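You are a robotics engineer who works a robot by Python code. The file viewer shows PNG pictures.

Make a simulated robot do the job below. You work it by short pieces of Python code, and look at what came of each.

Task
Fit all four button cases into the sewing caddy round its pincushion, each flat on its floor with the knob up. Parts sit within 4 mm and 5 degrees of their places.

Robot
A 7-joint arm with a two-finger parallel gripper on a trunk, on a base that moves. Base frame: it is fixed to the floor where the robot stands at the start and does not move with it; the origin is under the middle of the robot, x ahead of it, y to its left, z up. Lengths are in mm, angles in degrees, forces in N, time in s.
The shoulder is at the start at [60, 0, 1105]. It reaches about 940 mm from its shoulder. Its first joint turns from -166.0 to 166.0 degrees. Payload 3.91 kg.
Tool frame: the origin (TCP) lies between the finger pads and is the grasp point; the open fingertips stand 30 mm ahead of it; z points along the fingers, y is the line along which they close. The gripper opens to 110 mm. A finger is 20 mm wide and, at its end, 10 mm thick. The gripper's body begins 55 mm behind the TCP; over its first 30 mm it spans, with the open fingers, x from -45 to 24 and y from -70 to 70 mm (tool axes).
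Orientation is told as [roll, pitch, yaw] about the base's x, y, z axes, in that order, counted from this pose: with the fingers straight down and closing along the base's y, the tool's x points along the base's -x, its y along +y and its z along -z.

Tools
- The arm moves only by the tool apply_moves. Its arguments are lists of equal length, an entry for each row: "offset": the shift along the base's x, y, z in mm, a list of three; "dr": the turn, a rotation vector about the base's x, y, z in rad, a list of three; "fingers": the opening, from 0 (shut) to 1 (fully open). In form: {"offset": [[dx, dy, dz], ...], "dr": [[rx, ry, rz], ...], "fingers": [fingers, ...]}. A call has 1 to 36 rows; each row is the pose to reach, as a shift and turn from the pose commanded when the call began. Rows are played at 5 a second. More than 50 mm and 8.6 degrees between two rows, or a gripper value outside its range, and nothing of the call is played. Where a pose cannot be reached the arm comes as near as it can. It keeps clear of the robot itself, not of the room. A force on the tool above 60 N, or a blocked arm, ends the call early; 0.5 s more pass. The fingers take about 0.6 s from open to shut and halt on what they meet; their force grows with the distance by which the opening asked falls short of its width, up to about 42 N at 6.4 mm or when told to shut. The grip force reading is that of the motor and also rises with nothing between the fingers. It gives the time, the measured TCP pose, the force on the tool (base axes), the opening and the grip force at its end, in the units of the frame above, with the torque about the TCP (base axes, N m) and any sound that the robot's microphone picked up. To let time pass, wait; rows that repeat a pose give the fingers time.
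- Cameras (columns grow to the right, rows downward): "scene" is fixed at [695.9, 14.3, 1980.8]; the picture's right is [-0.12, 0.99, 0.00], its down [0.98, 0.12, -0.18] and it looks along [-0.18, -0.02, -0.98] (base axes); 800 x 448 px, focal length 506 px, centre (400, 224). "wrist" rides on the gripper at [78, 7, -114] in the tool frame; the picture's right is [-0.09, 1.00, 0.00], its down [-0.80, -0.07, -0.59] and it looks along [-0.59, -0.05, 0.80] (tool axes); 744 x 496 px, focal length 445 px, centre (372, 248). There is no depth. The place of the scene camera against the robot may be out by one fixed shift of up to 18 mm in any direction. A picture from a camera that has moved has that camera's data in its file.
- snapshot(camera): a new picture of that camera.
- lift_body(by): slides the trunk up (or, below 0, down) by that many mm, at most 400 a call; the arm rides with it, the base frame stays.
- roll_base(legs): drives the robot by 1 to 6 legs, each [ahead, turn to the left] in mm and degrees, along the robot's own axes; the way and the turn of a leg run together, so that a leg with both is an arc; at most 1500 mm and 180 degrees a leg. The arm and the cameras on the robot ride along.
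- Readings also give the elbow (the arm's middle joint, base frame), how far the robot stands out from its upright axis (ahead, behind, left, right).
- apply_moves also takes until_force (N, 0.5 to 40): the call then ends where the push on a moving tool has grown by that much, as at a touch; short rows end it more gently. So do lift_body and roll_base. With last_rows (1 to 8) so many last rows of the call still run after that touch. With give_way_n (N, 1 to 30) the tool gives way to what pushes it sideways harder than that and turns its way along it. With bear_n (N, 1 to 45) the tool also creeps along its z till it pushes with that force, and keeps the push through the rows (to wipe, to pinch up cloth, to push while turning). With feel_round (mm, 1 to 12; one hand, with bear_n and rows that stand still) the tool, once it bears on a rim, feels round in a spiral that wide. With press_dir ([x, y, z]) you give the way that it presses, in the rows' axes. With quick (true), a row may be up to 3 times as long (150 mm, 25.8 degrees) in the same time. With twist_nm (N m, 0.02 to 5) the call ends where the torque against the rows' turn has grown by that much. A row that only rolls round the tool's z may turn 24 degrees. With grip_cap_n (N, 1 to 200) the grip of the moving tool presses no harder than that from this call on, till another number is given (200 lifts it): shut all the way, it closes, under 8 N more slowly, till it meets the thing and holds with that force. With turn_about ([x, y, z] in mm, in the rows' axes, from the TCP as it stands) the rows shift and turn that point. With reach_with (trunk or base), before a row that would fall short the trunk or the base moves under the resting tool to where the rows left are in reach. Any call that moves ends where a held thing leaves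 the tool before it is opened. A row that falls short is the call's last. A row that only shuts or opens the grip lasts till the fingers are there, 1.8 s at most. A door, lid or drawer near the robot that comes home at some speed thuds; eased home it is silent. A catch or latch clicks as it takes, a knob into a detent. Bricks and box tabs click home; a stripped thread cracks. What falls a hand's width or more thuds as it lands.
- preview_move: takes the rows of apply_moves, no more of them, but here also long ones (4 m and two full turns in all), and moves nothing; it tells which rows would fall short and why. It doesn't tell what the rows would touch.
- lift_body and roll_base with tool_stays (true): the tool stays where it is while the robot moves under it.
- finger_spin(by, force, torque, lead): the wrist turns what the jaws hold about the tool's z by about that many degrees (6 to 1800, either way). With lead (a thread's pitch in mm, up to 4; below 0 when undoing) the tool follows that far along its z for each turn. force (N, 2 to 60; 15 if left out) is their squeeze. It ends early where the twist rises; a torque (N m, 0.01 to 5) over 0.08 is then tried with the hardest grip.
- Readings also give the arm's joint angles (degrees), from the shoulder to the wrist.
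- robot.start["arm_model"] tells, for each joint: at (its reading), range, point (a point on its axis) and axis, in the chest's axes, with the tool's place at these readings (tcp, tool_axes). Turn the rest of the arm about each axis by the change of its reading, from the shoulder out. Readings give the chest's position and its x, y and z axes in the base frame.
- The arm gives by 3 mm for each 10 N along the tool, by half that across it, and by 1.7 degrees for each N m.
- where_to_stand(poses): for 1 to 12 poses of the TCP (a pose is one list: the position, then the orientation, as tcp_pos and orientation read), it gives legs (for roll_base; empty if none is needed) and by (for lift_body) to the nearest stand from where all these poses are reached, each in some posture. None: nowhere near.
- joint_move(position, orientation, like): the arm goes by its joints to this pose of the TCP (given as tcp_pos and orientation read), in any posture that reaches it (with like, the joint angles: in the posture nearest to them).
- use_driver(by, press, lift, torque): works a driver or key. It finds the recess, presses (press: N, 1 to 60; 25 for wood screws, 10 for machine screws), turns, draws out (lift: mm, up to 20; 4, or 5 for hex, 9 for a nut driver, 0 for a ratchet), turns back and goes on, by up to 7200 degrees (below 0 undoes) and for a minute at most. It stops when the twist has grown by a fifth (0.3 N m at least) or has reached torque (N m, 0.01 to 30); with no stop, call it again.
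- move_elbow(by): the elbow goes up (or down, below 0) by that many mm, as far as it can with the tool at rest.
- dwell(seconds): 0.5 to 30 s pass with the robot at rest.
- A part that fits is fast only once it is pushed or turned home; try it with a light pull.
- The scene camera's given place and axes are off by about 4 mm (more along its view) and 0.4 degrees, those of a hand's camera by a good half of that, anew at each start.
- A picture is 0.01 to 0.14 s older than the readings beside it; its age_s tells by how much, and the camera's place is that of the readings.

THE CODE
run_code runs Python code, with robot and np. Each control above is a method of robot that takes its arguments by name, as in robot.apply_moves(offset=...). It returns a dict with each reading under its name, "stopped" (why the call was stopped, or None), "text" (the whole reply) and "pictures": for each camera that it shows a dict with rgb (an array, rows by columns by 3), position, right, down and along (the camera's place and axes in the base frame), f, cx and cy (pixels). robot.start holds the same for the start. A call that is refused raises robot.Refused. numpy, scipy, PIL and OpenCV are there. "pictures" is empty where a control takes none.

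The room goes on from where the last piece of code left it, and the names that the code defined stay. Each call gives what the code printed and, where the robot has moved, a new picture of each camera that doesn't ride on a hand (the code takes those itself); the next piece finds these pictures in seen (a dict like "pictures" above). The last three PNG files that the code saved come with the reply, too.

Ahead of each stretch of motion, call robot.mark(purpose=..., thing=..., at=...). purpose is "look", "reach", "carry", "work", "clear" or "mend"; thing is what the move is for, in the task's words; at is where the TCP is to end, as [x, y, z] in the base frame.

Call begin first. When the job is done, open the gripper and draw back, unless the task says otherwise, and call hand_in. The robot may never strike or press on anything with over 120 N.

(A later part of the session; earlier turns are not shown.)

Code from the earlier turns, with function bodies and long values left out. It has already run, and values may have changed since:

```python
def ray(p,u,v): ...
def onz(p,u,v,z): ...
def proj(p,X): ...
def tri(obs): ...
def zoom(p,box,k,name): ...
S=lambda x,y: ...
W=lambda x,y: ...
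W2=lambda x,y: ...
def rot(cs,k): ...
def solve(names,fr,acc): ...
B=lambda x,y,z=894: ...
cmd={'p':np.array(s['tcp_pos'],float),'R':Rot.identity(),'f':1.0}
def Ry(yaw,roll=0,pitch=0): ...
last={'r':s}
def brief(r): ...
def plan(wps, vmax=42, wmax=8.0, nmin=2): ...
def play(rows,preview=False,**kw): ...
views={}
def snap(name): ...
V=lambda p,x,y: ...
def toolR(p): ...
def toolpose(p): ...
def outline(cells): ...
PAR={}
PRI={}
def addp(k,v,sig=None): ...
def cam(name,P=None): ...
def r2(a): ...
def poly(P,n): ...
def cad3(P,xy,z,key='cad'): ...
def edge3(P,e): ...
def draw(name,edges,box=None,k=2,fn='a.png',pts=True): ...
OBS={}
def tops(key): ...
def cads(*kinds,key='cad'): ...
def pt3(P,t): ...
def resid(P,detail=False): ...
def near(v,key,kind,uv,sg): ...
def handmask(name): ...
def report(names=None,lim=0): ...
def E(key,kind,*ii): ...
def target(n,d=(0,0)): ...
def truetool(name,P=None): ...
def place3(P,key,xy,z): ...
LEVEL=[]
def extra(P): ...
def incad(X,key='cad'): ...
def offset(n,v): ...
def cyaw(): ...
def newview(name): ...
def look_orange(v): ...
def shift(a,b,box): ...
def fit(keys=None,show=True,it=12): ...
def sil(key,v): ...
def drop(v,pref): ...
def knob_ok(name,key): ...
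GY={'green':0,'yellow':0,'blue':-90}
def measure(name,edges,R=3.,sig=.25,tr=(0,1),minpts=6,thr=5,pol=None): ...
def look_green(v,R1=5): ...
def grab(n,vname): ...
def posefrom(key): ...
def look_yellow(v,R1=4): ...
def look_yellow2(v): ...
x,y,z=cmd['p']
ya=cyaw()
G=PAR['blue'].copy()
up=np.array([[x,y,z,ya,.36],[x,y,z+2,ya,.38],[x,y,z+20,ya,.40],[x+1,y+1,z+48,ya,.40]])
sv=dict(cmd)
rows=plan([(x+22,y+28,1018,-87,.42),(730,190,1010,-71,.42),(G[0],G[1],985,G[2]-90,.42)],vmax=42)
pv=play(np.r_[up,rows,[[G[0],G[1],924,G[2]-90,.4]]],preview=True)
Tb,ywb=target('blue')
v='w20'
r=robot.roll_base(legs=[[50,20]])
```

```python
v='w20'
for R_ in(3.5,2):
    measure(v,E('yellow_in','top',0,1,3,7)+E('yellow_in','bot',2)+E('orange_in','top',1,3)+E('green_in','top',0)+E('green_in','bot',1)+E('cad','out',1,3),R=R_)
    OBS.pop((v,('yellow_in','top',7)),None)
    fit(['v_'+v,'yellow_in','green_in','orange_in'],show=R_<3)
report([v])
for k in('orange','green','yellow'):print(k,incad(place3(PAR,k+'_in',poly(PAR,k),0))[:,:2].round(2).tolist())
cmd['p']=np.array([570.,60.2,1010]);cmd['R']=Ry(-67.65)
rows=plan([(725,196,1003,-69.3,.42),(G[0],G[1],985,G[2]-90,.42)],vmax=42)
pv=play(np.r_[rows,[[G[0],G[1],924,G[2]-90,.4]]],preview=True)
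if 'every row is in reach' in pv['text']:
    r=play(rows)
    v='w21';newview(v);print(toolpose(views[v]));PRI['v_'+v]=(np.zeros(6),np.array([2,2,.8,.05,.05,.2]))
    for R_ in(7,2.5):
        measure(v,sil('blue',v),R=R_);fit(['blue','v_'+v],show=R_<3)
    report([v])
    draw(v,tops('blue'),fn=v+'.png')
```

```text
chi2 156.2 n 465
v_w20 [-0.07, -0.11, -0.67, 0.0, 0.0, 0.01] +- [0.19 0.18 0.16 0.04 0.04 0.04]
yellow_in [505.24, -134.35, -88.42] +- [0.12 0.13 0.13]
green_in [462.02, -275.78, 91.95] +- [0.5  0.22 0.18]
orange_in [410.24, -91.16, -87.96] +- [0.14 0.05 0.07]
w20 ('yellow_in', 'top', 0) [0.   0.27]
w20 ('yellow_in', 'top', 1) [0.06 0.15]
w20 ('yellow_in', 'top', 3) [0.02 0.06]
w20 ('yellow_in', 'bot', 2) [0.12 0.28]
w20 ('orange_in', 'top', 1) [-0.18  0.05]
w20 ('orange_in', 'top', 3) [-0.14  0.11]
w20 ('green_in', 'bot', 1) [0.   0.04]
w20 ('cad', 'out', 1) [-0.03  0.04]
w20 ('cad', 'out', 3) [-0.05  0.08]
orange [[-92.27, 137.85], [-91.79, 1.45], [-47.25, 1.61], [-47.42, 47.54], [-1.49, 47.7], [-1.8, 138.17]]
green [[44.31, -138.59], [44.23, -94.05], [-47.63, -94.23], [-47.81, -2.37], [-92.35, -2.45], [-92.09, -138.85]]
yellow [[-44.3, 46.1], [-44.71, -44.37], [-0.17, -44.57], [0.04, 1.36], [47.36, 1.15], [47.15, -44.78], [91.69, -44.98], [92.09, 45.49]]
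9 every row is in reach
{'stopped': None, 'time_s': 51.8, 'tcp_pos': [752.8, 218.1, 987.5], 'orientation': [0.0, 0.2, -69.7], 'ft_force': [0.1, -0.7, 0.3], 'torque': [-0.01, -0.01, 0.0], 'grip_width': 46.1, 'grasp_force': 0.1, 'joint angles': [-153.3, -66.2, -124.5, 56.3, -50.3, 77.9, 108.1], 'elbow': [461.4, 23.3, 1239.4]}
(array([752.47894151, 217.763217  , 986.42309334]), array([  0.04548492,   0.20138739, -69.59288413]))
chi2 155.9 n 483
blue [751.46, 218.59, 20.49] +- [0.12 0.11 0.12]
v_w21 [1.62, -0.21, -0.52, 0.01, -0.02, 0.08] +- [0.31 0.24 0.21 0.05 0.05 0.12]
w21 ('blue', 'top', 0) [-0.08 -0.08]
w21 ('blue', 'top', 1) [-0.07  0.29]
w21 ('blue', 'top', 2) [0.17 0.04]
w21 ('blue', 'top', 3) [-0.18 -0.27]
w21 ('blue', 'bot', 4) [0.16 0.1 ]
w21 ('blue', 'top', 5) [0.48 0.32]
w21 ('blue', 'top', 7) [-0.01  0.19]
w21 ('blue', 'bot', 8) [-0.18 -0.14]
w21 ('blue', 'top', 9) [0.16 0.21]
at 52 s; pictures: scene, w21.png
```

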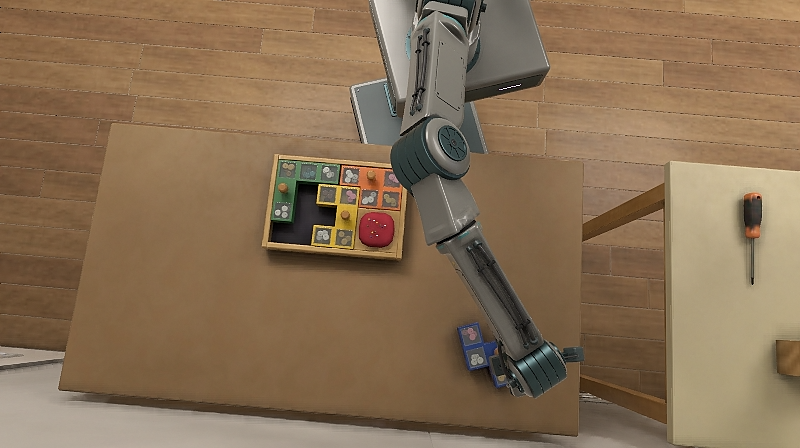

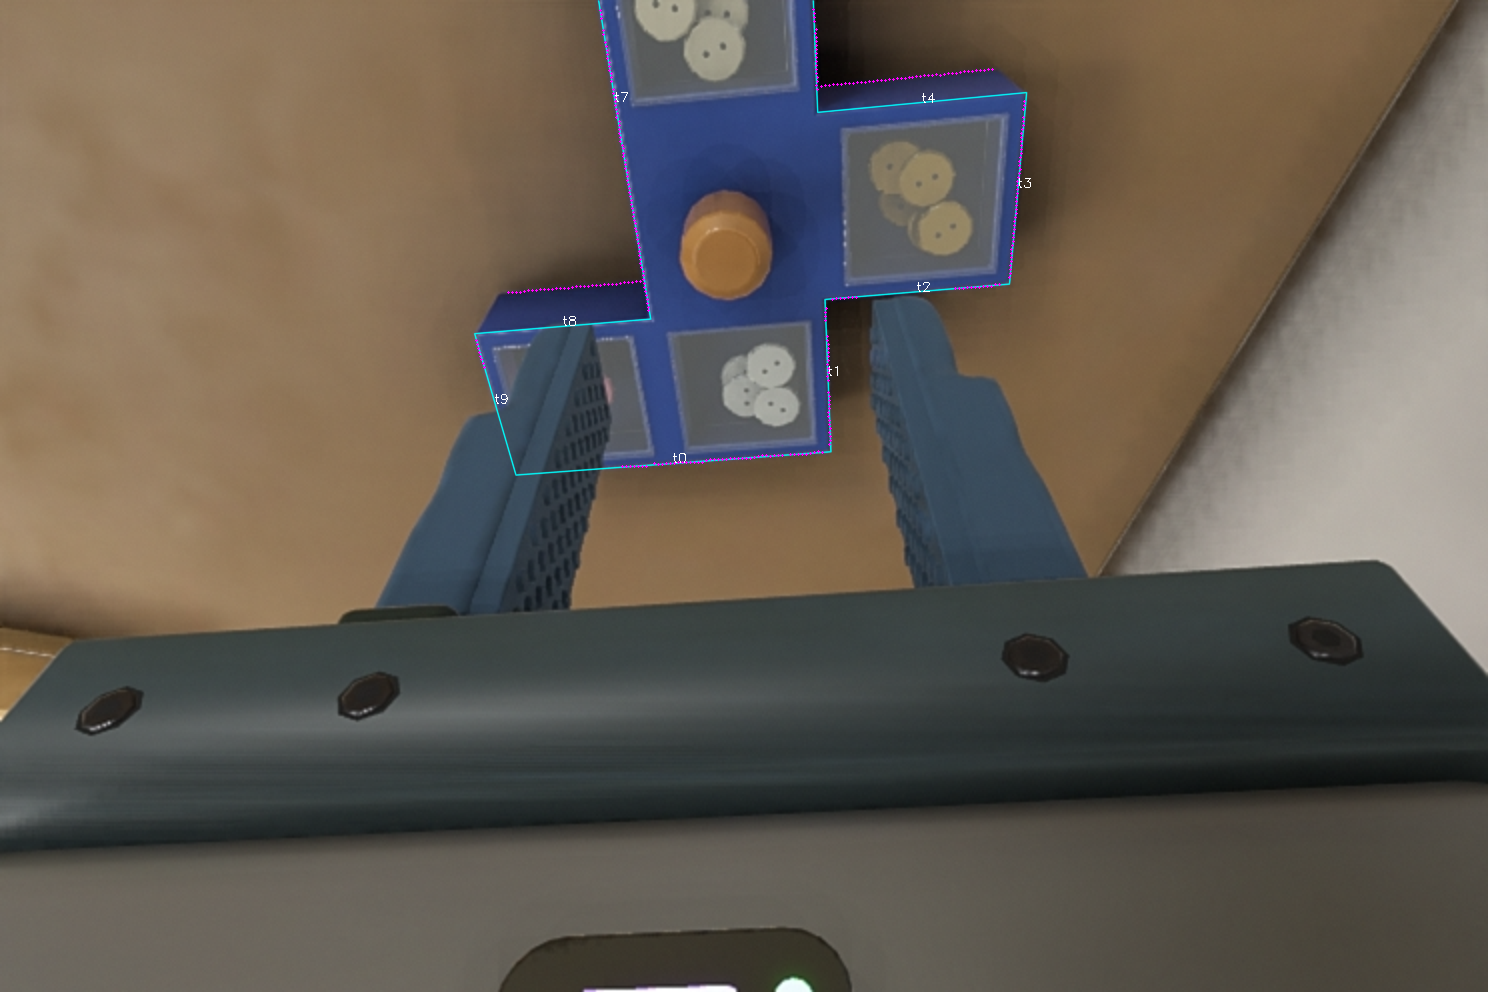

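```python
def grab(n,vname,dq=(0,0,0)):
    K=PAR[n];q=np.r_[K[:2],923.8]+dq;ya=K[2]+GY[n]
    r=play(plan([(q[0],q[1],q[2]+28,ya,.40),(*q,ya,.38)],vmax=28))
    newview(vname);PRI['v_'+vname]=(np.zeros(6),np.array([1.5,1.5,.8,.05,.05,.15]));measure(vname,sil(n,vname),R=7)
    k=[e for (vv,e) in OBS if vv==vname];print(len(k),'edges')
    fit(['v_'+vname,n],show=False);measure(vname,sil(n,vname),R=2.5);fit(['v_'+vname,n]);report([vname])
    t,R=truetool(vname);e=R.T@(place3(PAR,n,[0,0],0)[0]-t);print('knob in tool',e.round(2))
    draw(vname,tops(n),fn=vname+'.png')
    return len(k)>=3 and np.abs(e[:2]).max()<3 and not r['stopped'],e
ok,e=grab('blue','w22',(-.8,.4,0))
if ok:
    r=play(np.array([[*cmd['p'],cyaw(),0.0]]),grip_cap_n=25);v='w23';newview(v)
    addp('blue_hand',[-e[0],0,-e[2],0,0,90]);LEVEL.append(('blue_hand@'+v,.25))
    for R_ in(6,2.5):
        measure(v,sil('blue_hand@'+v,v),R=R_);fit(['blue_hand','v_'+v],show=R_<3)
    report([v]);draw(v,tops('blue_hand@'+v),fn=v+'.png')
```

```text
{'stopped': None, 'time_s': 53.3, 'tcp_pos': [752.3, 219.1, 926.6], 'orientation': [0.0, 0.2, -69.7], 'ft_force': [0.7, -0.2, -0.2], 'torque': [0.02, 0.02, -0.02], 'grip_width': 42.6, 'grasp_force': 0.0, 'joint angles': [-153.2, -70.3, -126.1, 58.6, -52.6, 72.7, 109.6], 'elbow': [473.8, 19.2, 1215.5]}
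5 edges
chi2 171.0 n 493
v_w22 [1.25, -0.66, 1.64, -0.01, 0.01, 0.16] +- [0.17 0.2  0.19 0.05 0.05 0.08]
blue [751.46, 218.59, 20.48] +- [0.05 0.05 0.05]
w22 ('blue', 'top', 1) [-0.54 -0.1 ]
w22 ('blue', 'top', 3) [0.17 0.29]
w22 ('blue', 'bot', 4) [-0.02  0.04]
w22 ('blue', 'top', 5) [-0.32 -0.55]
w22 ('blue', 'top', 7) [-0.33 -0.38]
knob in tool [ 0.76 -1.17 37.8 ]
{'stopped': None, 'time_s': 54.5, 'tcp_pos': [752.8, 219.2, 926.3], 'orientation': [0.0, 0.2, -69.7], 'ft_force': [0.8, 0.1, 0.8], 'torque': [-0.02, 0.03, 0.02], 'grip_width': 19.1, 'grasp_force': 23.4, 'joint angles': [-153.3, -70.3, -126.2, 58.4, -52.6, 72.7, 109.6], 'elbow': [472.1, 20.6, 1215.8]}
chi2 193.3 n 510
blue_hand [-0.89, 0.51, -36.92, -0.42, 0.11, 89.44] +- [0.11 0.05 0.13 0.19 0.12 0.06]
v_w23 [0.0, 0.0, 1.01, 0.0, -0.0, 0.0] +- [0.6  0.6  0.19 0.04 0.04 0.04]
w23 ('blue_hand@w23', 'top', 2) [0.41 0.42]
w23 ('blue_hand@w23', 'top', 3) [-0.2 -0. ]
w23 ('blue_hand@w23', 'bot', 4) [0.34 0.31]
w23 ('blue_hand@w23', 'top', 5) [-0.21 -0.62]
w23 ('blue_hand@w23', 'top', 7) [-0.81 -0.96]
w23 ('blue_hand@w23', 'bot', 8) [-0.15 -0.08]
w23 ('blue_hand@w23', 'top', 9) [ 0.69 -0.23]
at 55 s; pictures: scene, w22.png, w23.png
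```

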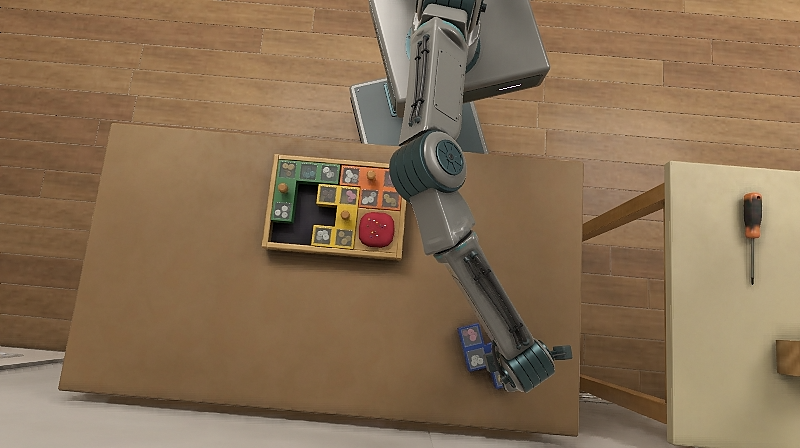

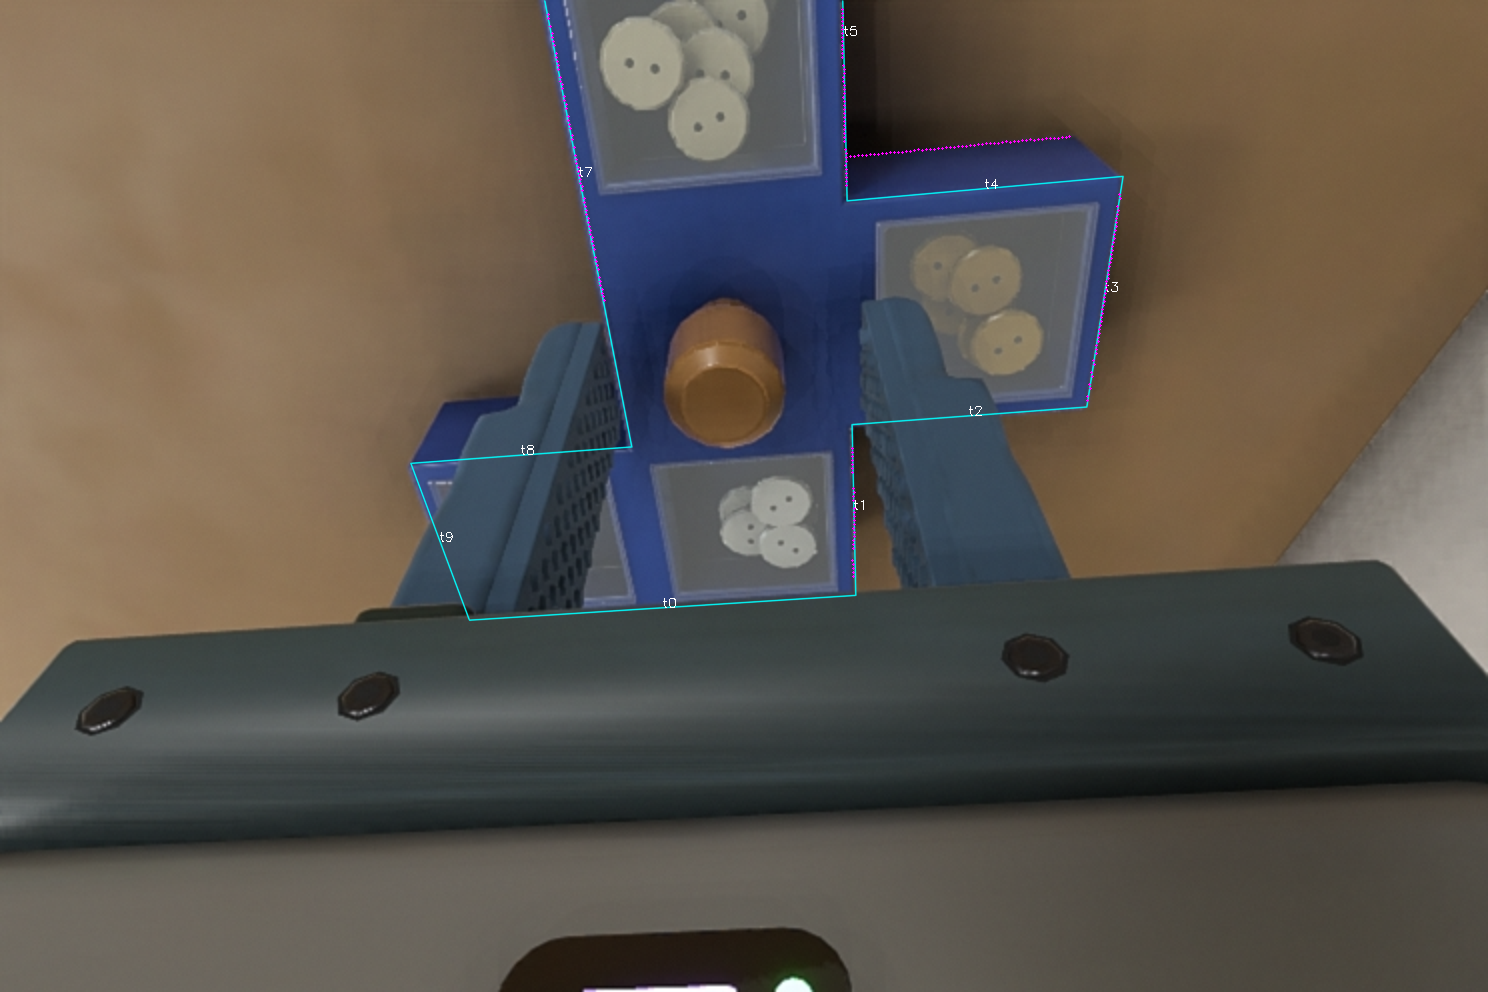

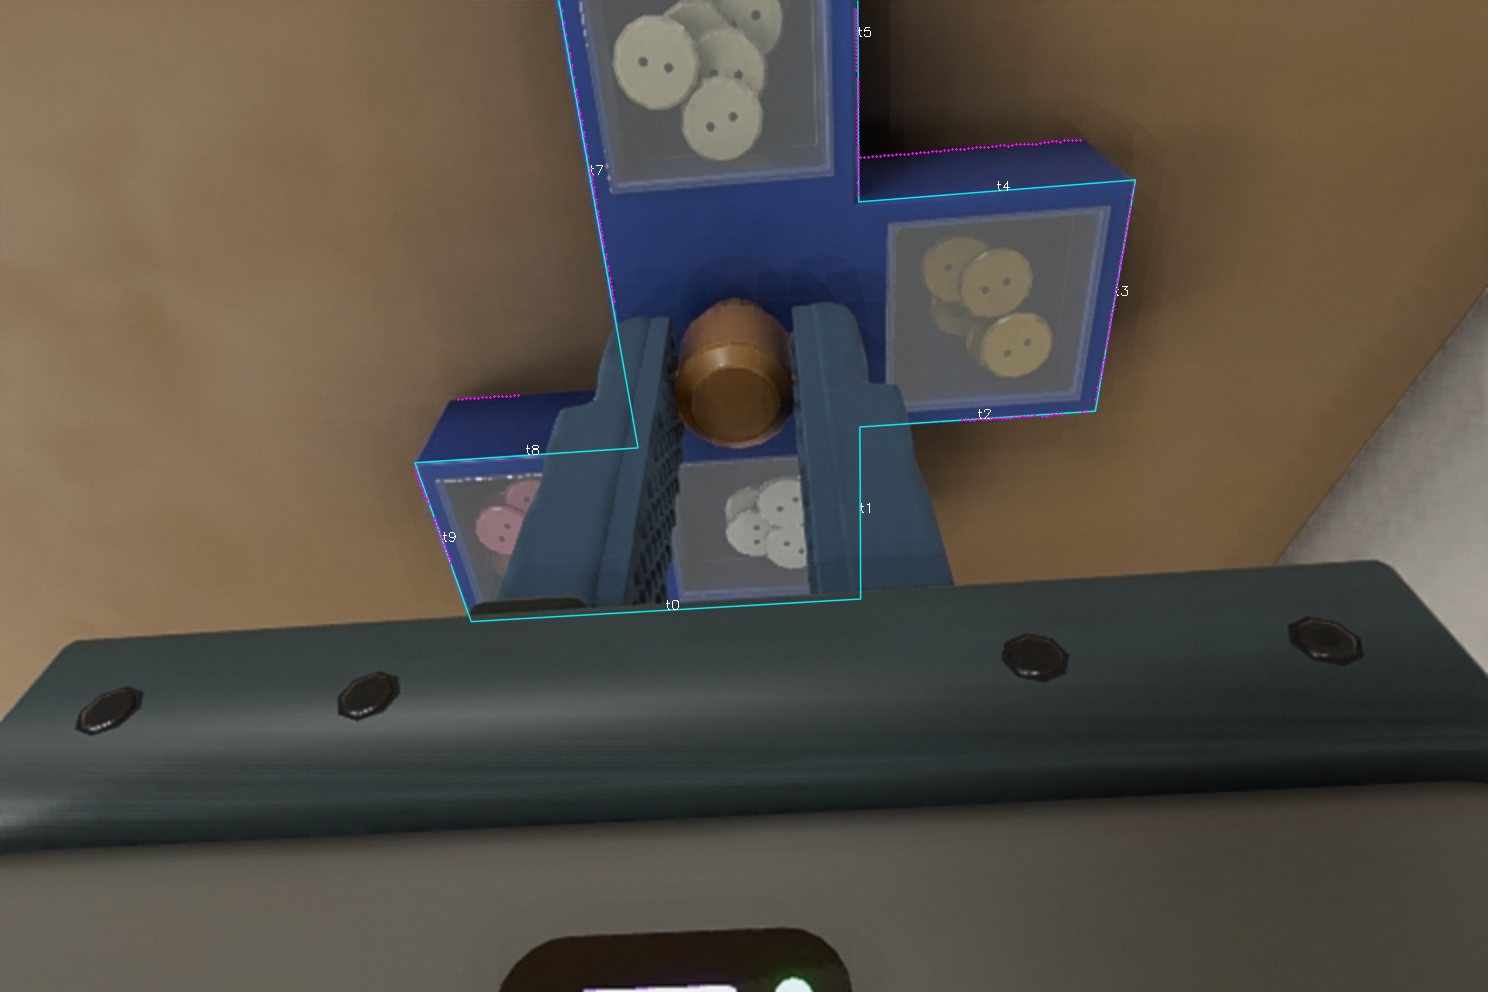

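```python
T,yw=target('blue',(0.3,0.2));print(T,yw)
gh=PAR['blue_hand'];ty=yw-gh[5];Tt=T-r2(ty)@gh[:2]
robot.mark(purpose='carry',thing='blue button case',at=[Tt[0],Tt[1],937])
x,y,z=cmd['p']
rows=plan([(x-2,y-3,965,cyaw(),0),(700,110,1030,-52,0),(530,-195,1030,-2,0),(Tt[0],Tt[1],1003,ty,0),(Tt[0],Tt[1],982,ty,0)],vmax=40,wmax=7.8)
rows=np.r_[rows,[[Tt[0],Tt[1],977,ty,0],[Tt[0],Tt[1],974,ty,0]]]
print(rows.round(0))
pv=play(rows,preview=True)
if 'every row is in reach' in pv['text']:
    r=play(rows);v='w24';newview(v);PRI['v_'+v]=(np.zeros(6),np.array([1.5,1.5,.8,.05,.05,.2]))
    draw(v,tops('blue_hand@'+v)+cads('in','out')+tops('yellow_in')+tops('green_in'),fn='a.png')
```

```text
[ 507.66029442 -226.53576366] 91.83665905410157
[[ 751.  219.  933.  -70.    0.]
 [ 749.  217.  961.  -70.    0.]
 [ 740.  199.  992.  -67.    0.]
 [ 728.  170. 1012.  -62.    0.]
 [ 713.  138. 1025.  -57.    0.]
 [ 697.  104. 1030.  -51.    0.]
 [ 680.   70. 1030.  -45.    0.]
 [ 663.   37. 1030.  -40.    0.]
 [ 645.    4. 1030.  -34.    0.]
 [ 627.  -29. 1030.  -29.    0.]
 [ 609.  -62. 1030.  -23.    0.]
 [ 590.  -95. 1030.  -18.    0.]
 [ 571. -127. 1030.  -12.    0.]
 [ 552. -159. 1030.   -7.    0.]
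 [ 532. -191. 1030.   -3.    0.]
 [ 513. -220. 1017.    1.    0.]
 [ 509. -227.  991.    2.    0.]
 [ 509. -227.  982.    2.    0.]
 [ 509. -227.  977.    2.    0.]
 [ 509. -227.  974.    2.    0.]]
20 every row is in reach
{'stopped': None, 'time_s': 58.8, 'tcp_pos': [509.5, -227.8, 976.2], 'orientation': [0.1, 0.4, 2.3], 'ft_force': [-0.2, -0.4, -1.1], 'torque': [0.02, 0.02, 0.0], 'grip_width': 19.1, 'grasp_force': 23.3, 'joint angles': [-76.4, -59.2, -103.9, 109.0, -63.1, 69.1, 14.6], 'elbow': [180.0, -295.9, 1296.5]}
at 59 s; pictures: scene, w24.png, a.png
```

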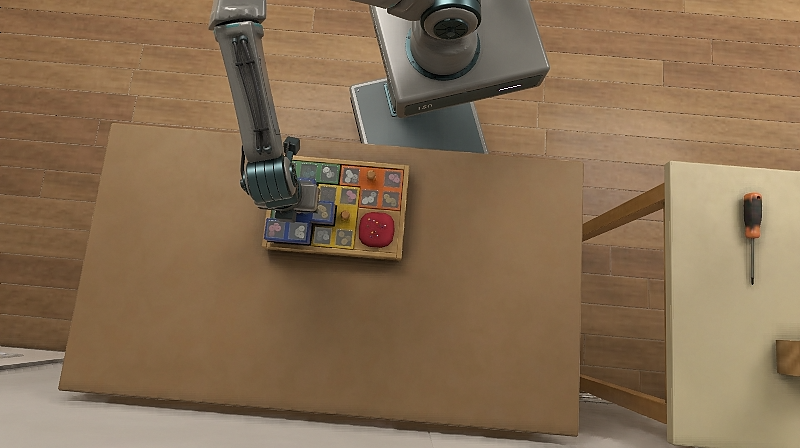

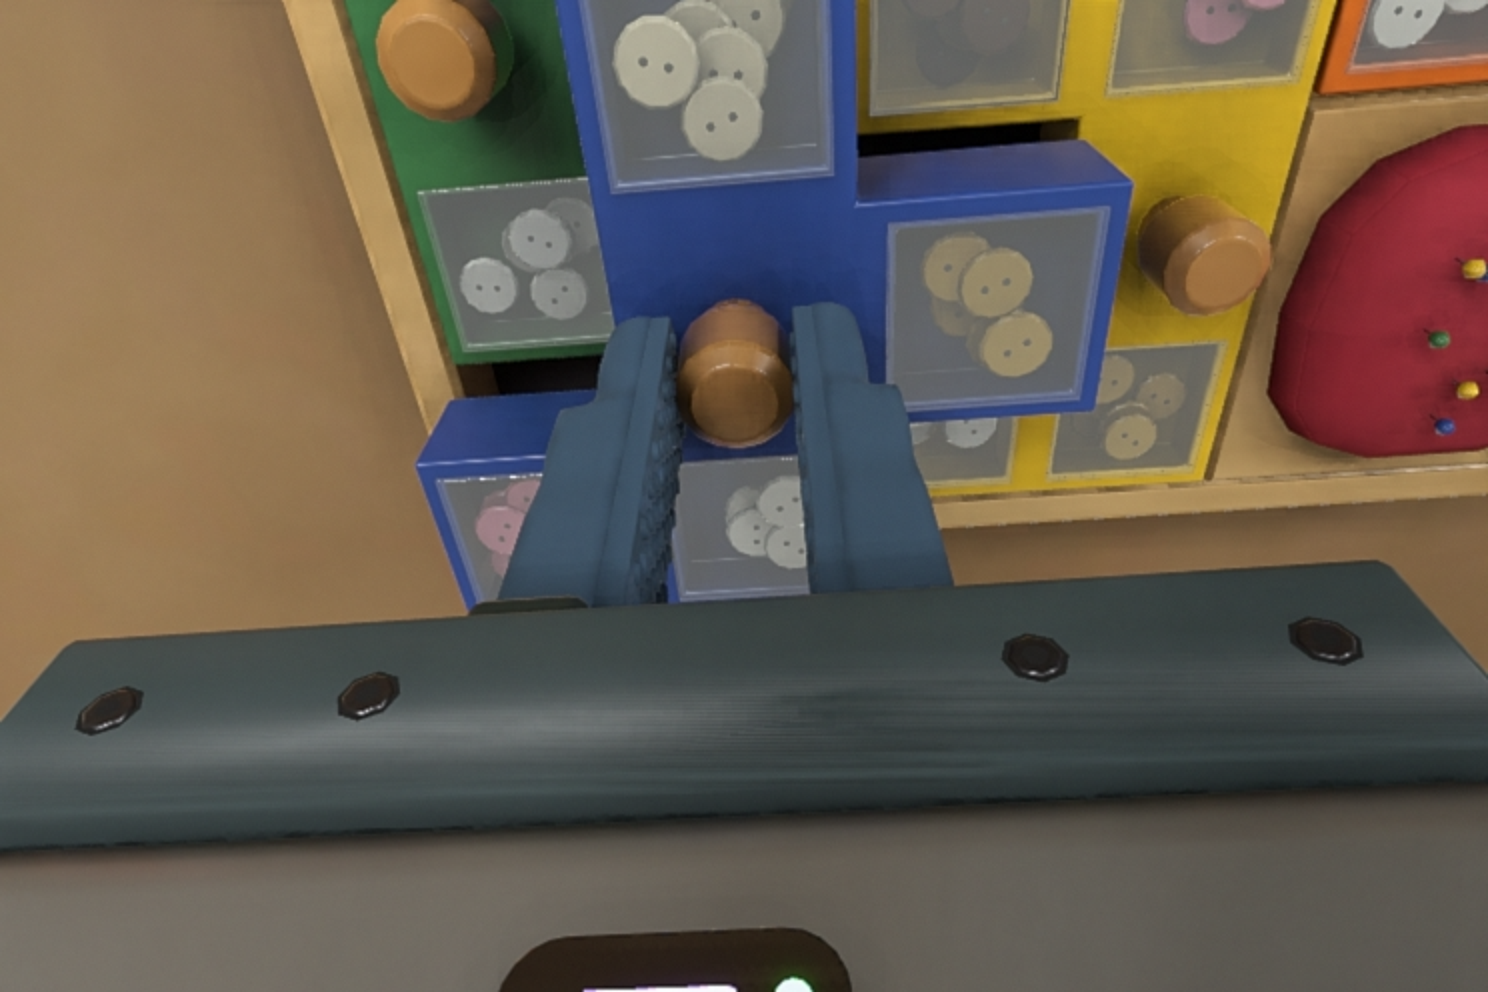

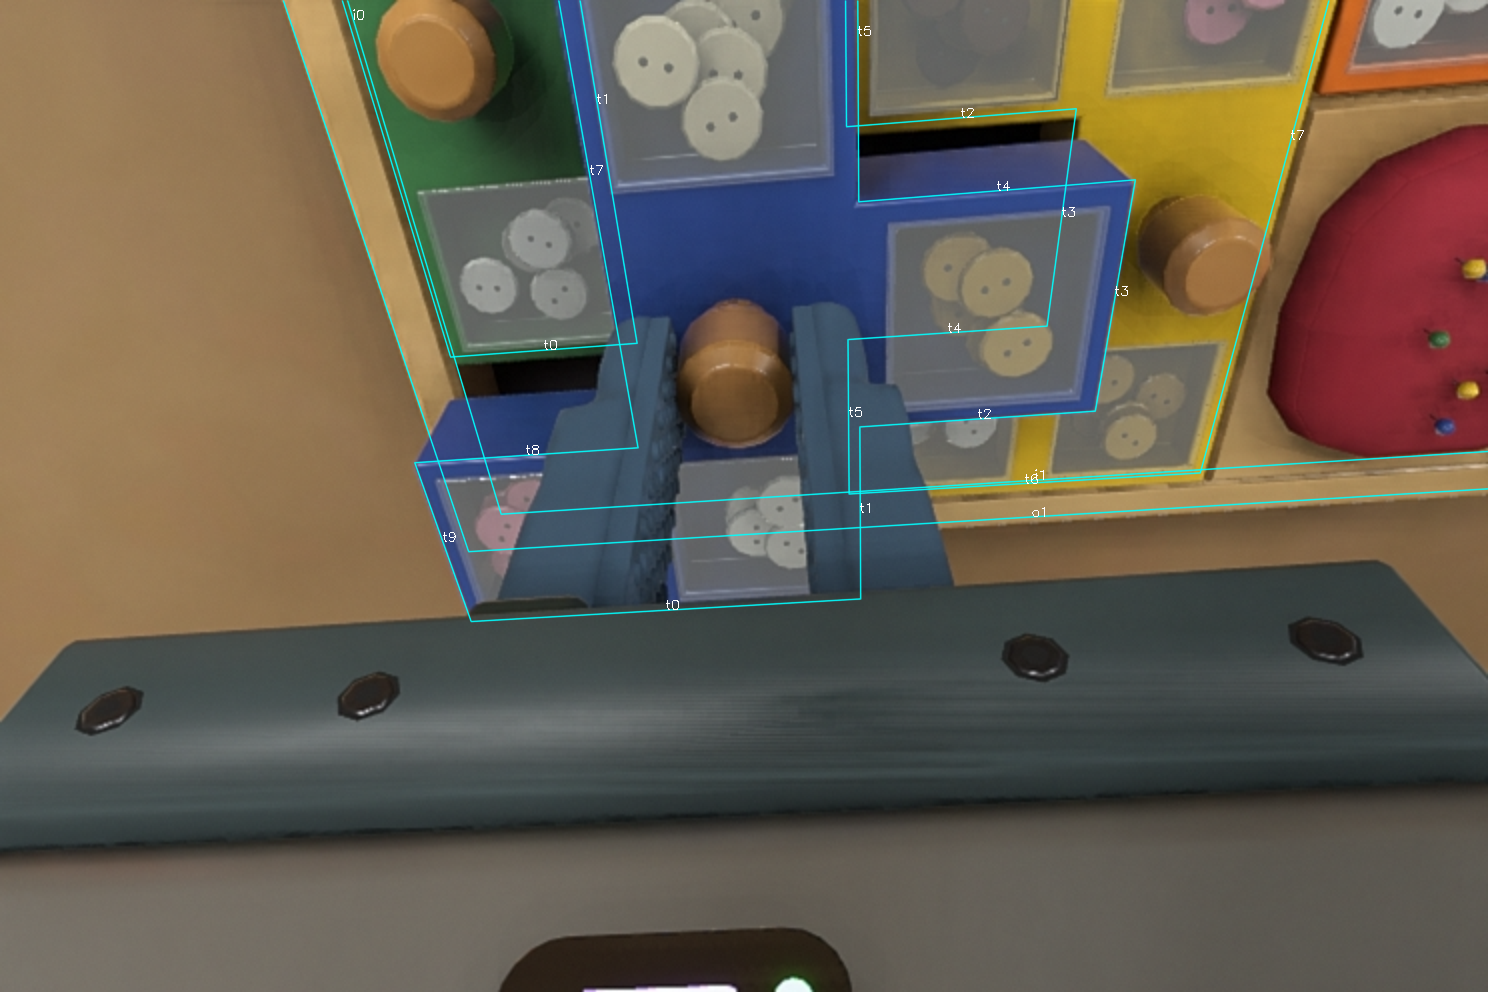

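```python
def look_blue(v,R1=7,full=True):
    for R_ in (R1,2.2):
        measure(v,E('blue_hand@'+v,'top',2,3,5,7,9)+(E('blue_hand@'+v,'bot',4,8) if full else []),R=2.2)
        measure(v,E('cad','out',0),R=R_,tr=(0,.7))
        measure(v,E('cad','out',1),R=R_,tr=(.45,1))
        measure(v,E('yellow_in','top',2),R=R_,tr=(.15,.85))
        measure(v,E('green_in','top',0),R=R_,tr=(.2,.75))
        fit(['v_'+v,'blue_hand'],show=R_<3)
look_blue(v)
measure(v,E('yellow_in','bot',3),R=2.5,tr=(.2,.6),minpts=4);measure(v,E('cad','fl',0),R=2.5,tr=(.7,1),minpts=4)
fit(show=['wc','a','c','h','cad','cin','cw','crim','cfl','blue_hand','yellow_in','green_in','v_'+v]);report([v,'w23'])
offset('blue',v)
for k in('green','yellow'):print(k,incad(place3(PAR,k+'_in',poly(PAR,k),0))[:,:2].round(2).tolist())
draw(v,tops('blue_hand@'+v)+cads('in','out')+tops('yellow_in')+tops('green_in'),(130,0,680,310),3,fn='a.png')
```

```text
chi2 213.7 n 532
v_w24 [-1.65, -0.09, -0.66, -0.0, 0.02, -0.13] +- [0.19 0.29 0.31 0.05 0.05 0.06]
blue_hand [-0.88, 0.37, -36.77, -0.05, 0.05, 89.52] +- [0.08 0.04 0.08 0.17 0.09 0.04]
chi2 291.0 n 534
wc [-4.55, 1.19, 0.29, 0.14, 0.32, 0.04] +- [0.31 0.34 2.2  0.05 0.04 0.06]
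a [46.03] +- [0.07]
c [0.73] +- [0.03]
h [26.05] +- [0.15]
cad [482.18, -158.79, 1.89] +- [0.17 0.25 0.07]
cin [92.44, 138.6] +- [0.14 0.17]
cw [12.17] +- [0.07]
crim [35.74] +- [0.28]
cfl [11.86] +- [0.28]
green_in [462.15, -275.83, 91.95] +- [0.28 0.31 0.18]
yellow_in [505.35, -134.22, -88.47] +- [0.21 0.25 0.13]
blue_hand [-1.04, 0.14, -37.09, 0.04, 0.09, 89.58] +- [0.26 0.24 2.22 0.18 0.1  0.08]
v_w24 [-1.19, -0.09, -0.65, -0.01, 0.02, -0.04] +- [0.36 0.4  0.42 0.05 0.05 0.09]
w23 ('blue_hand@w23', 'top', 2) [0.41 0.46]
w23 ('blue_hand@w23', 'top', 3) [-0.06  0.05]
w23 ('blue_hand@w23', 'bot', 4) [-0.08 -0.01]
w23 ('blue_hand@w23', 'top', 5) [ 0.28 -0.05]
w23 ('blue_hand@w23', 'top', 7) [-1.74 -1.56]
w23 ('blue_hand@w23', 'bot', 8) [-0.35 -0.26]
w23 ('blue_hand@w23', 'top', 9) [ 0.49 -0.23]
w24 ('blue_hand@w24', 'top', 2) [-0.17 -0.2 ]
w24 ('blue_hand@w24', 'top', 3) [-0.49  0.12]
w24 ('blue_hand@w24', 'top', 5) [-0.06 -0.1 ]
w24 ('blue_hand@w24', 'top', 7) [1.11 0.42]
w24 ('blue_hand@w24', 'top', 9) [-0.08 -0.12]
w24 ('blue_hand@w24', 'bot', 4) [0.16 0.22]
w24 ('blue_hand@w24', 'bot', 8) [0.33 0.16]
w24 ('cad', 'out', 0) [-0.02  0.05]
w24 ('cad', 'out', 1) [0.05 0.01]
w24 ('yellow_in', 'top', 2) [-0.05  0.01]
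w24 ('green_in', 'top', 0) [0.01 0.02]
w24 ('cad', 'fl', 0) [-0.3   0.24]
bottom corners in caddy frame
 [[  91.68 -136.91   49.5 ]
 [  91.54  -46.3    49.57]
 [  45.5   -46.37   49.88]
 [  45.43   -0.34   49.91]
 [   0.85   -0.41   50.21]
 [   0.93  -46.45   50.18]
 [ -45.11  -46.52   50.49]
 [ -45.03  -91.1    50.45]
 [  47.03  -90.95   49.83]
 [  47.11 -136.98   49.8 ]]
to go [-0.22 -0.36] yaw -0.09 above floor 38.1 tool [ 509.13 -226.87  975.77] cmd [ 508.56939366 -227.00945102  974.        ]
green [[44.47, -138.53], [44.42, -93.95], [-47.64, -94.05], [-47.74, -1.98], [-92.32, -2.03], [-92.17, -138.68]]
yellow [[-44.22, 46.51], [-44.79, -44.1], [-0.21, -44.38], [0.08, 1.65], [47.57, 1.36], [47.28, -44.67], [91.86, -44.95], [92.42, 45.66]]
at 59 s; pictures: a.png
```

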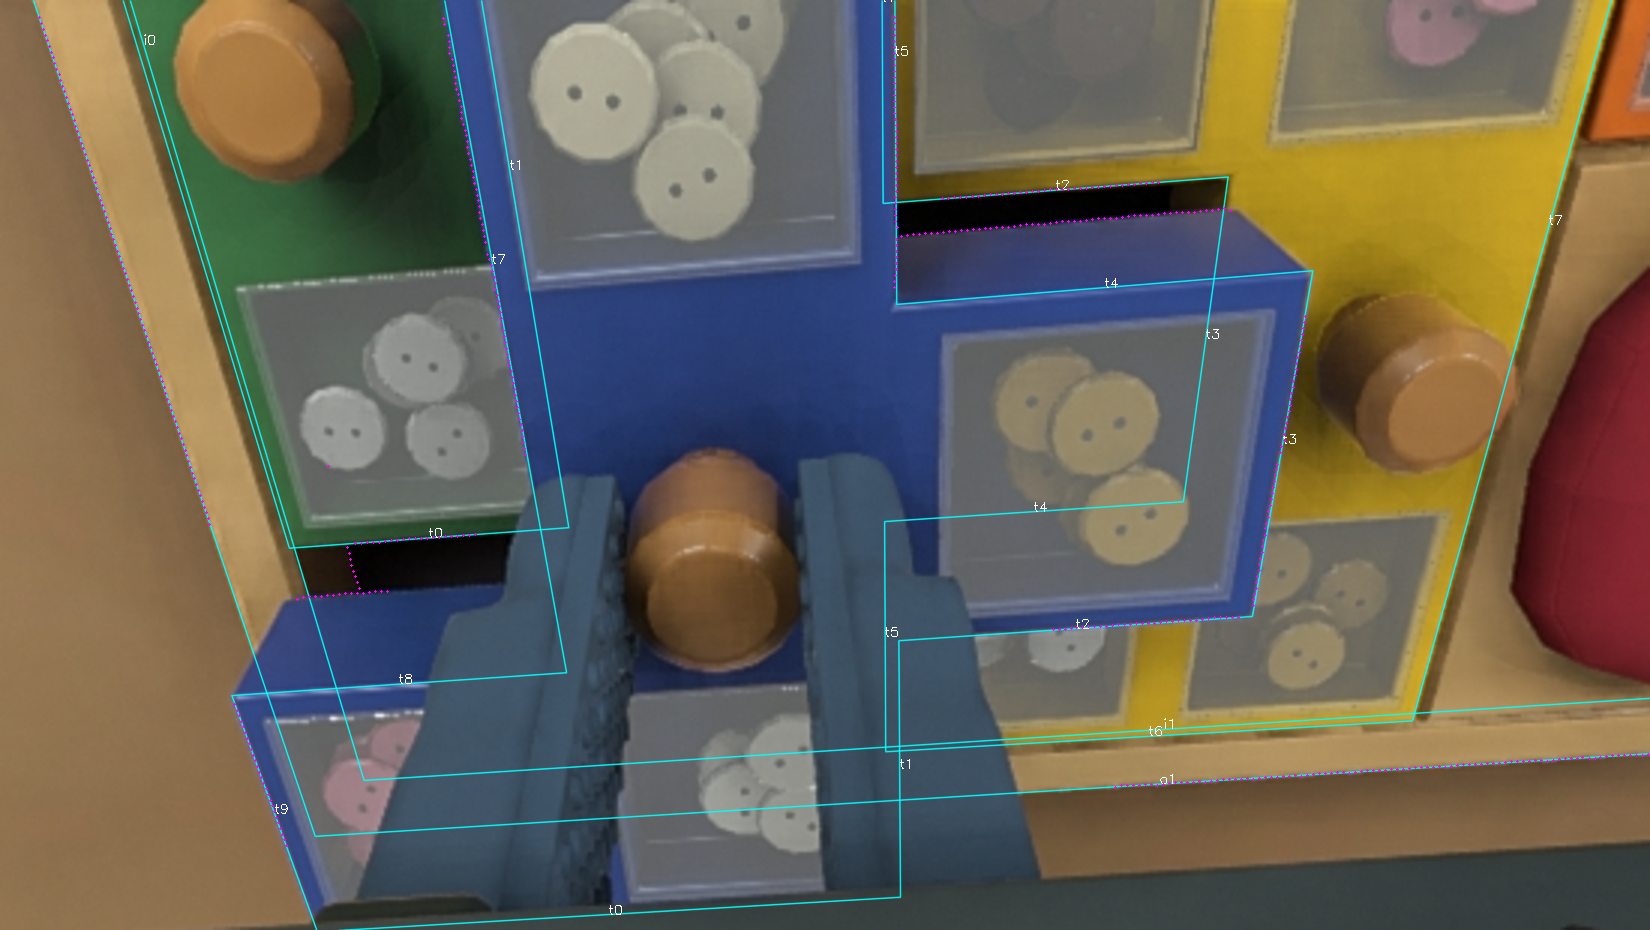

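```python
OBS.pop(('w23',('blue_hand@w23','top',7)))
x,y,z=cmd['p'];ya=cyaw()-.15
rows=np.array([[x,y-.1,z-d,ya,0] for d in(2.5,6,8.5,10)])
r=play(rows,until_force=4)
v='w25';newview(v);PRI['v_'+v]=(np.array([-1,0,0,0,0,0.]),np.array([1.5,1.5,.8,.05,.05,.15]));PAR['v_'+v][0]=-1
for R_ in (5,2.2):
    measure(v,E('blue_hand@'+v,'top',2,3,5,7,9),R=2.2)
    measure(v,E('cad','out',0),R=R_,tr=(0,.7))
    measure(v,E('cad','out',1),R=R_,tr=(.45,1))
    measure(v,E('yellow_in','top',2),R=R_,tr=(.15,.85))
    measure(v,E('green_in','top',0),R=R_,tr=(.2,.75))
    fit(['v_'+v],show=R_<3)
report([v]);offset('blue',v)
draw(v,tops('blue_hand@'+v)+cads('in','out')+tops('yellow_in')+tops('green_in'),(130,0,680,310),3,fn='a.png')
```

```text
{'stopped': None, 'time_s': 60.0, 'tcp_pos': [509.0, -228.5, 965.2], 'orientation': [0.2, 0.4, 2.3], 'ft_force': [0.4, -0.1, -1.1], 'torque': [-0.03, 0.03, -0.02], 'grip_width': 19.1, 'grasp_force': 23.1, 'joint angles': [-76.8, -59.9, -105.0, 109.2, -64.0, 68.2, 15.0], 'elbow': [184.0, -294.4, 1287.9]}
chi2 211.5 n 550
v_w25 [-0.65, 1.61, -1.03, -0.01, 0.01, 0.01] +- [0.18 0.28 0.3  0.05 0.05 0.06]
w25 ('blue_hand@w25', 'top', 2) [-0.23 -0.18]
w25 ('blue_hand@w25', 'top', 3) [-0.45  0.19]
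w25 ('blue_hand@w25', 'top', 5) [-0.03 -0.17]
w25 ('blue_hand@w25', 'top', 7) [1.06 1.52]
w25 ('blue_hand@w25', 'top', 9) [-0.08 -0.1 ]
w25 ('cad', 'out', 0) [ 0.06 -0.04]
w25 ('cad', 'out', 1) [0.09 0.04]
w25 ('yellow_in', 'top', 2) [-0.02 -0.04]
w25 ('green_in', 'top', 0) [-0.06 -0.02]
bottom corners in caddy frame
 [[  92.14 -137.37   38.66]
 [  91.89  -46.75   38.98]
 [  45.86  -46.88   39.28]
 [  45.74   -0.85   39.44]
 [   1.16   -0.97   39.72]
 [   1.28  -47.     39.56]
 [ -44.75  -47.13   39.86]
 [ -44.63  -91.7    39.7 ]
 [  47.44  -91.45   39.11]
 [  47.56 -137.49   38.95]]
to go [-0.62  0.16] yaw -0.15 above floor 27.5 tool [ 509.51 -227.57  965.1 ] cmd [ 508.56939366 -227.10945102  964.        ]
at 60 s; pictures: scene, w25.png, a.png
```

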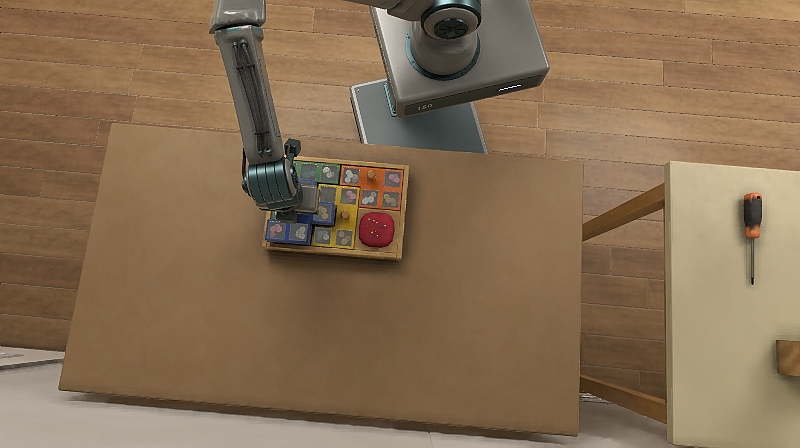

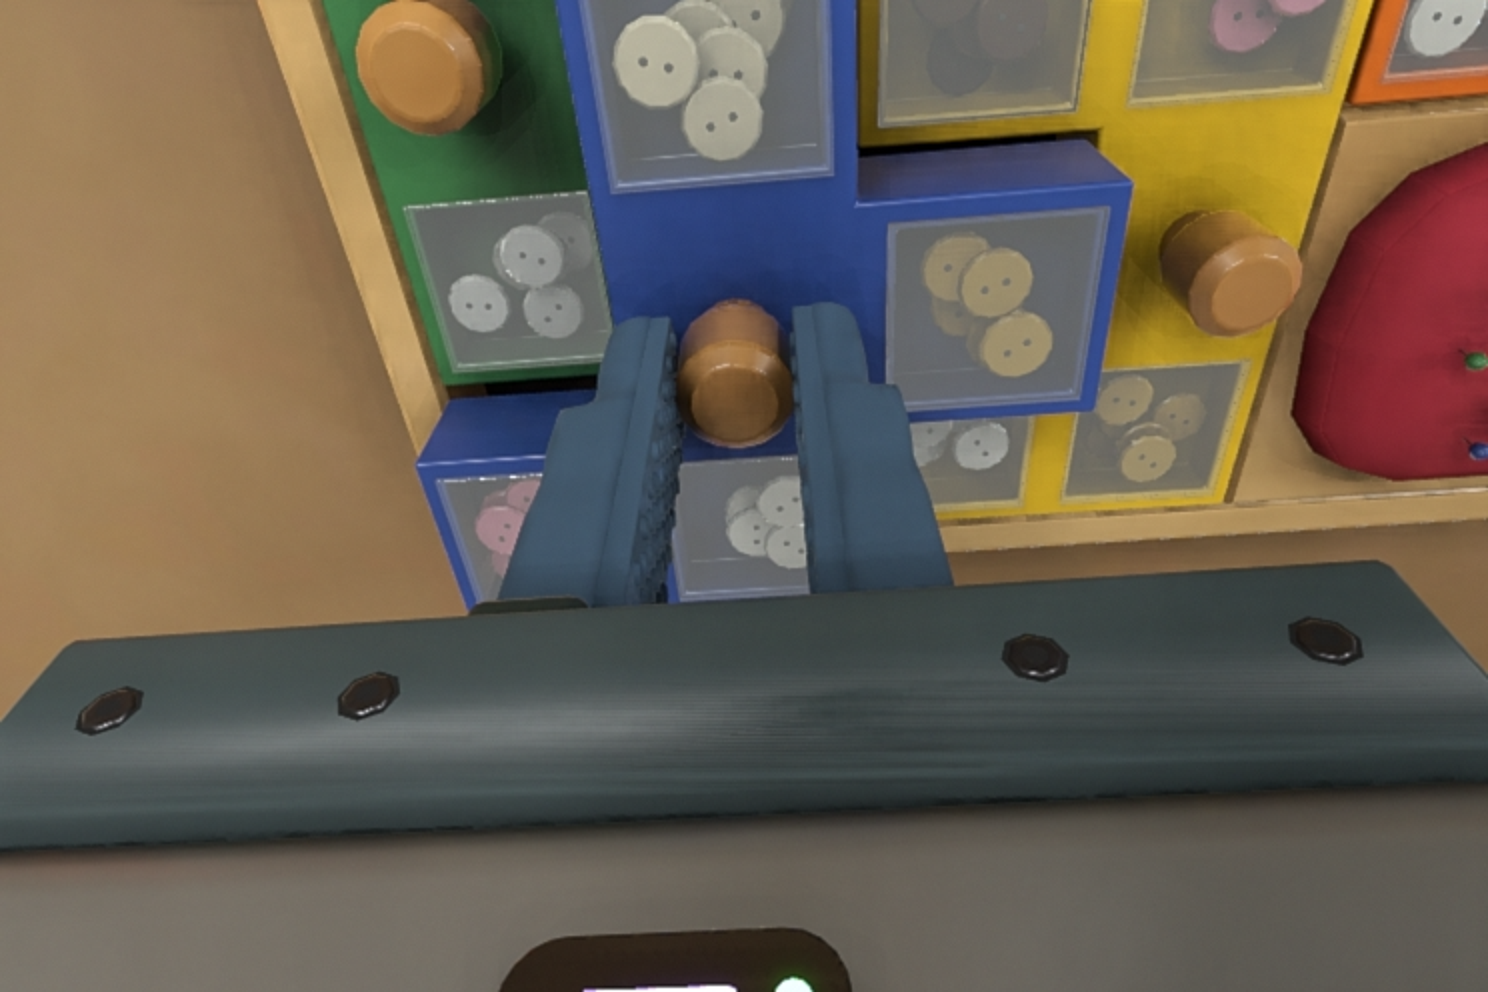

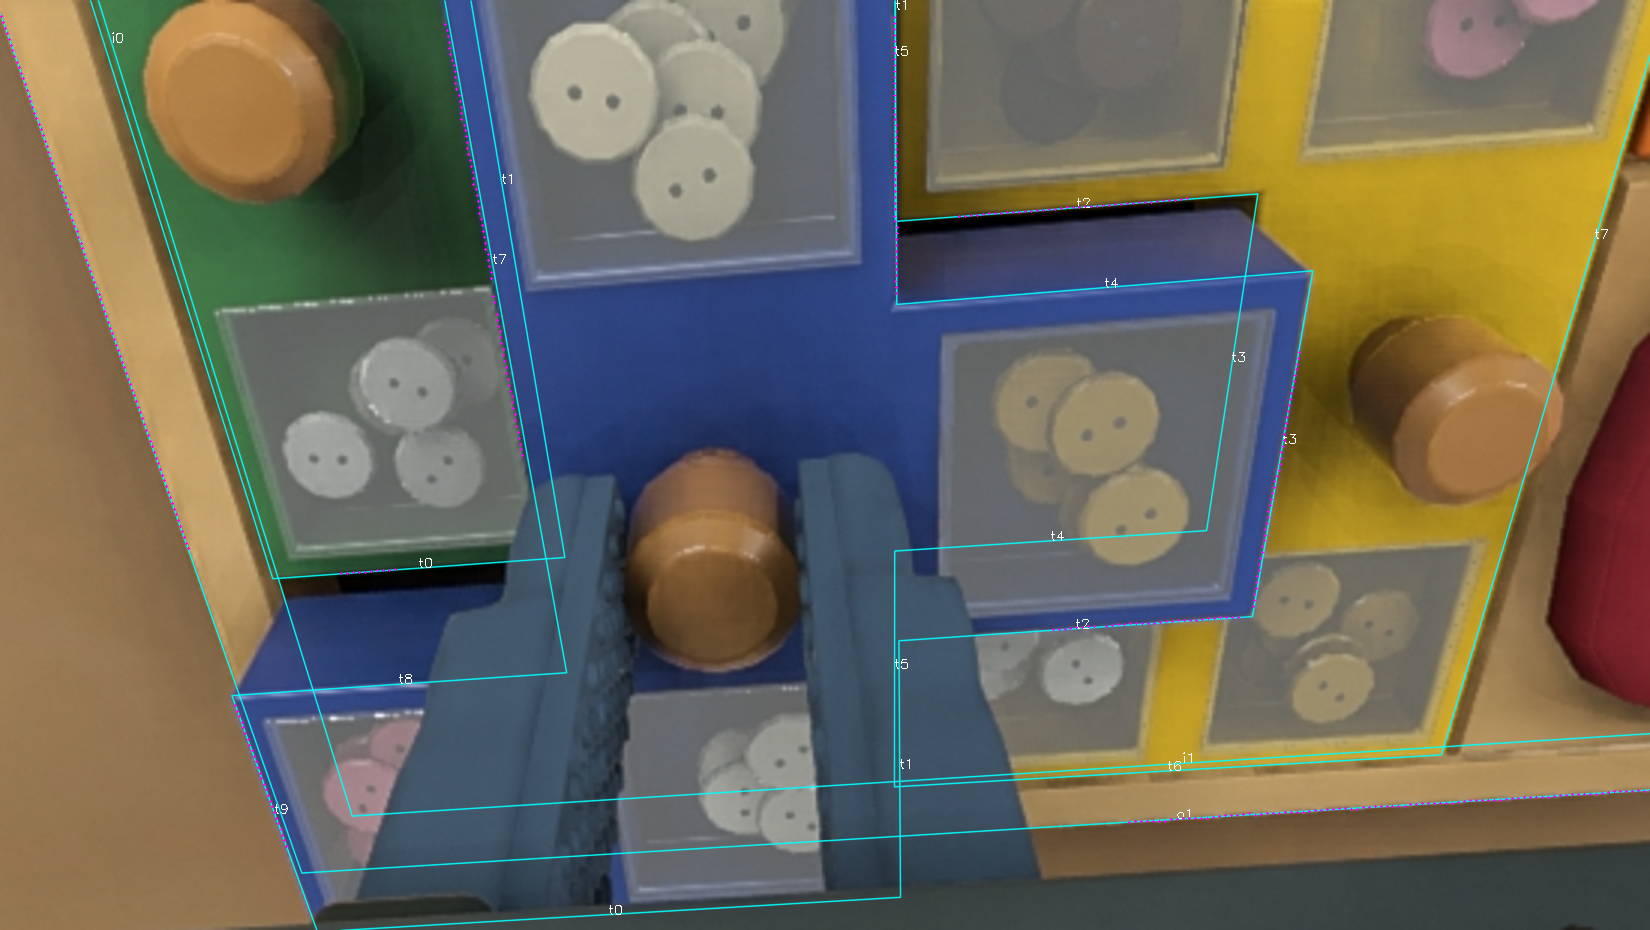

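```python
x,y,z=cmd['p'];ya=cyaw()-.1
rows=np.array([[x-.35,y+.2,z-d,ya,0] for d in(.5,2,4,7,11,15,19,23,25.5,27.5,29,30.5,32)])
r=play(rows,until_force=5)
if r['stopped']: cmd['p']=np.array([x-.35,y+.2,r['tcp_pos'][2]-1]);cmd['R']=Ry(ya)
v='w26';newview(v);PRI['v_'+v]=(np.array([-1,0,0,0,0,0.]),np.array([1.5,1.5,.8,.05,.05,.15]));PAR['v_'+v][0]=-1
for R_ in (6,2.2):
    measure(v,E('cad','out',0),R=R_,tr=(0,.9))
    measure(v,E('cad','out',1),R=R_,tr=(.45,1))
    measure(v,E('yellow_in','top',7),R=R_,tr=(.4,.95))
    fit(['v_'+v],show=R_<3)
report([v]);offset('blue',v)
```

```text
time_s: 63.1
tcp_pos: [508.0, -227.4, 938.3]
orientation: [0.0, 0.2, 2.3]
ft_force: [-0.4, -0.4, 0.6]
torque: [0.02, -0.05, 0.02]
grip_width: 19.1
grasp_force: 23.0
joint angles: [-77.8, -61.5, -107.8, 110.3, -67.0, 65.5, 16.7]
elbow: [190.0, -301.6, 1273.7]
joints allow a turn about the tool's z of: [180.0, -190.0]
trunk travel left (down, up): [-550.0, 60.0]
robot x, y, heading: [49.6, 9.4, 20.4]
stands out: [394.0, 250.0, 258.0, 444.0]
chest position: [49.5, 7.1, 1104.8]
chest axes: [[0.9358, 0.3526, 0.0], [-0.3526, 0.9358, 0.0001], [0.0, -0.0001, 1.0]]
stopped in row 13: the force on the tool changed by as much as was asked; the commanded pose now lies on the row's line, as far along as the tool got
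{'stopped': "stopped in row 13: the force on the tool changed by as much as was asked; the commanded pose now lies on the row's line, as far along as the tool got", 'time_s': 63.1, 'tcp_pos': [508.0, -227.4, 938.3], 'orientation': [0.0, 0.2, 2.3], 'ft_force': [-0.4, -0.4, 0.6], 'torque': [0.02, -0.05, 0.02], 'grip_width': 19.1, 'grasp_force': 23.0, 'joint angles': [-77.8, -61.5, -107.8, 110.3, -67.0, 65.5, 16.7], 'elbow': [190.0, -301.6, 1273.7]}
chi2 211.5 n 554
v_w26 [-1.06, 1.55, -0.98, 0.01, -0.0, 0.04] +- [1.5  0.22 0.09 0.05 0.05 0.09]
w26 ('cad', 'out', 0) [ 0.05 -0.01]
w26 ('yellow_in', 'top', 7) [-0.1   0.11]
bottom corners in caddy frame
 [[  89.35 -137.18   11.58]
 [  89.13  -46.57   11.43]
 [  43.1   -46.68   11.54]
 [  42.99   -0.64   11.47]
 [  -1.59   -0.75   11.57]
 [  -1.48  -46.79   11.65]
 [ -47.51  -46.9    11.76]
 [ -47.4   -91.47   11.83]
 [  44.67  -91.25   11.61]
 [  44.78 -137.29   11.69]]
to go [2.15 0.04] yaw -0.14 above floor -0.2 tool [ 506.47 -227.13  937.39] cmd [ 508.21939366 -226.90945102  937.3       ]
at 63 s; pictures: scene, w26.png
```

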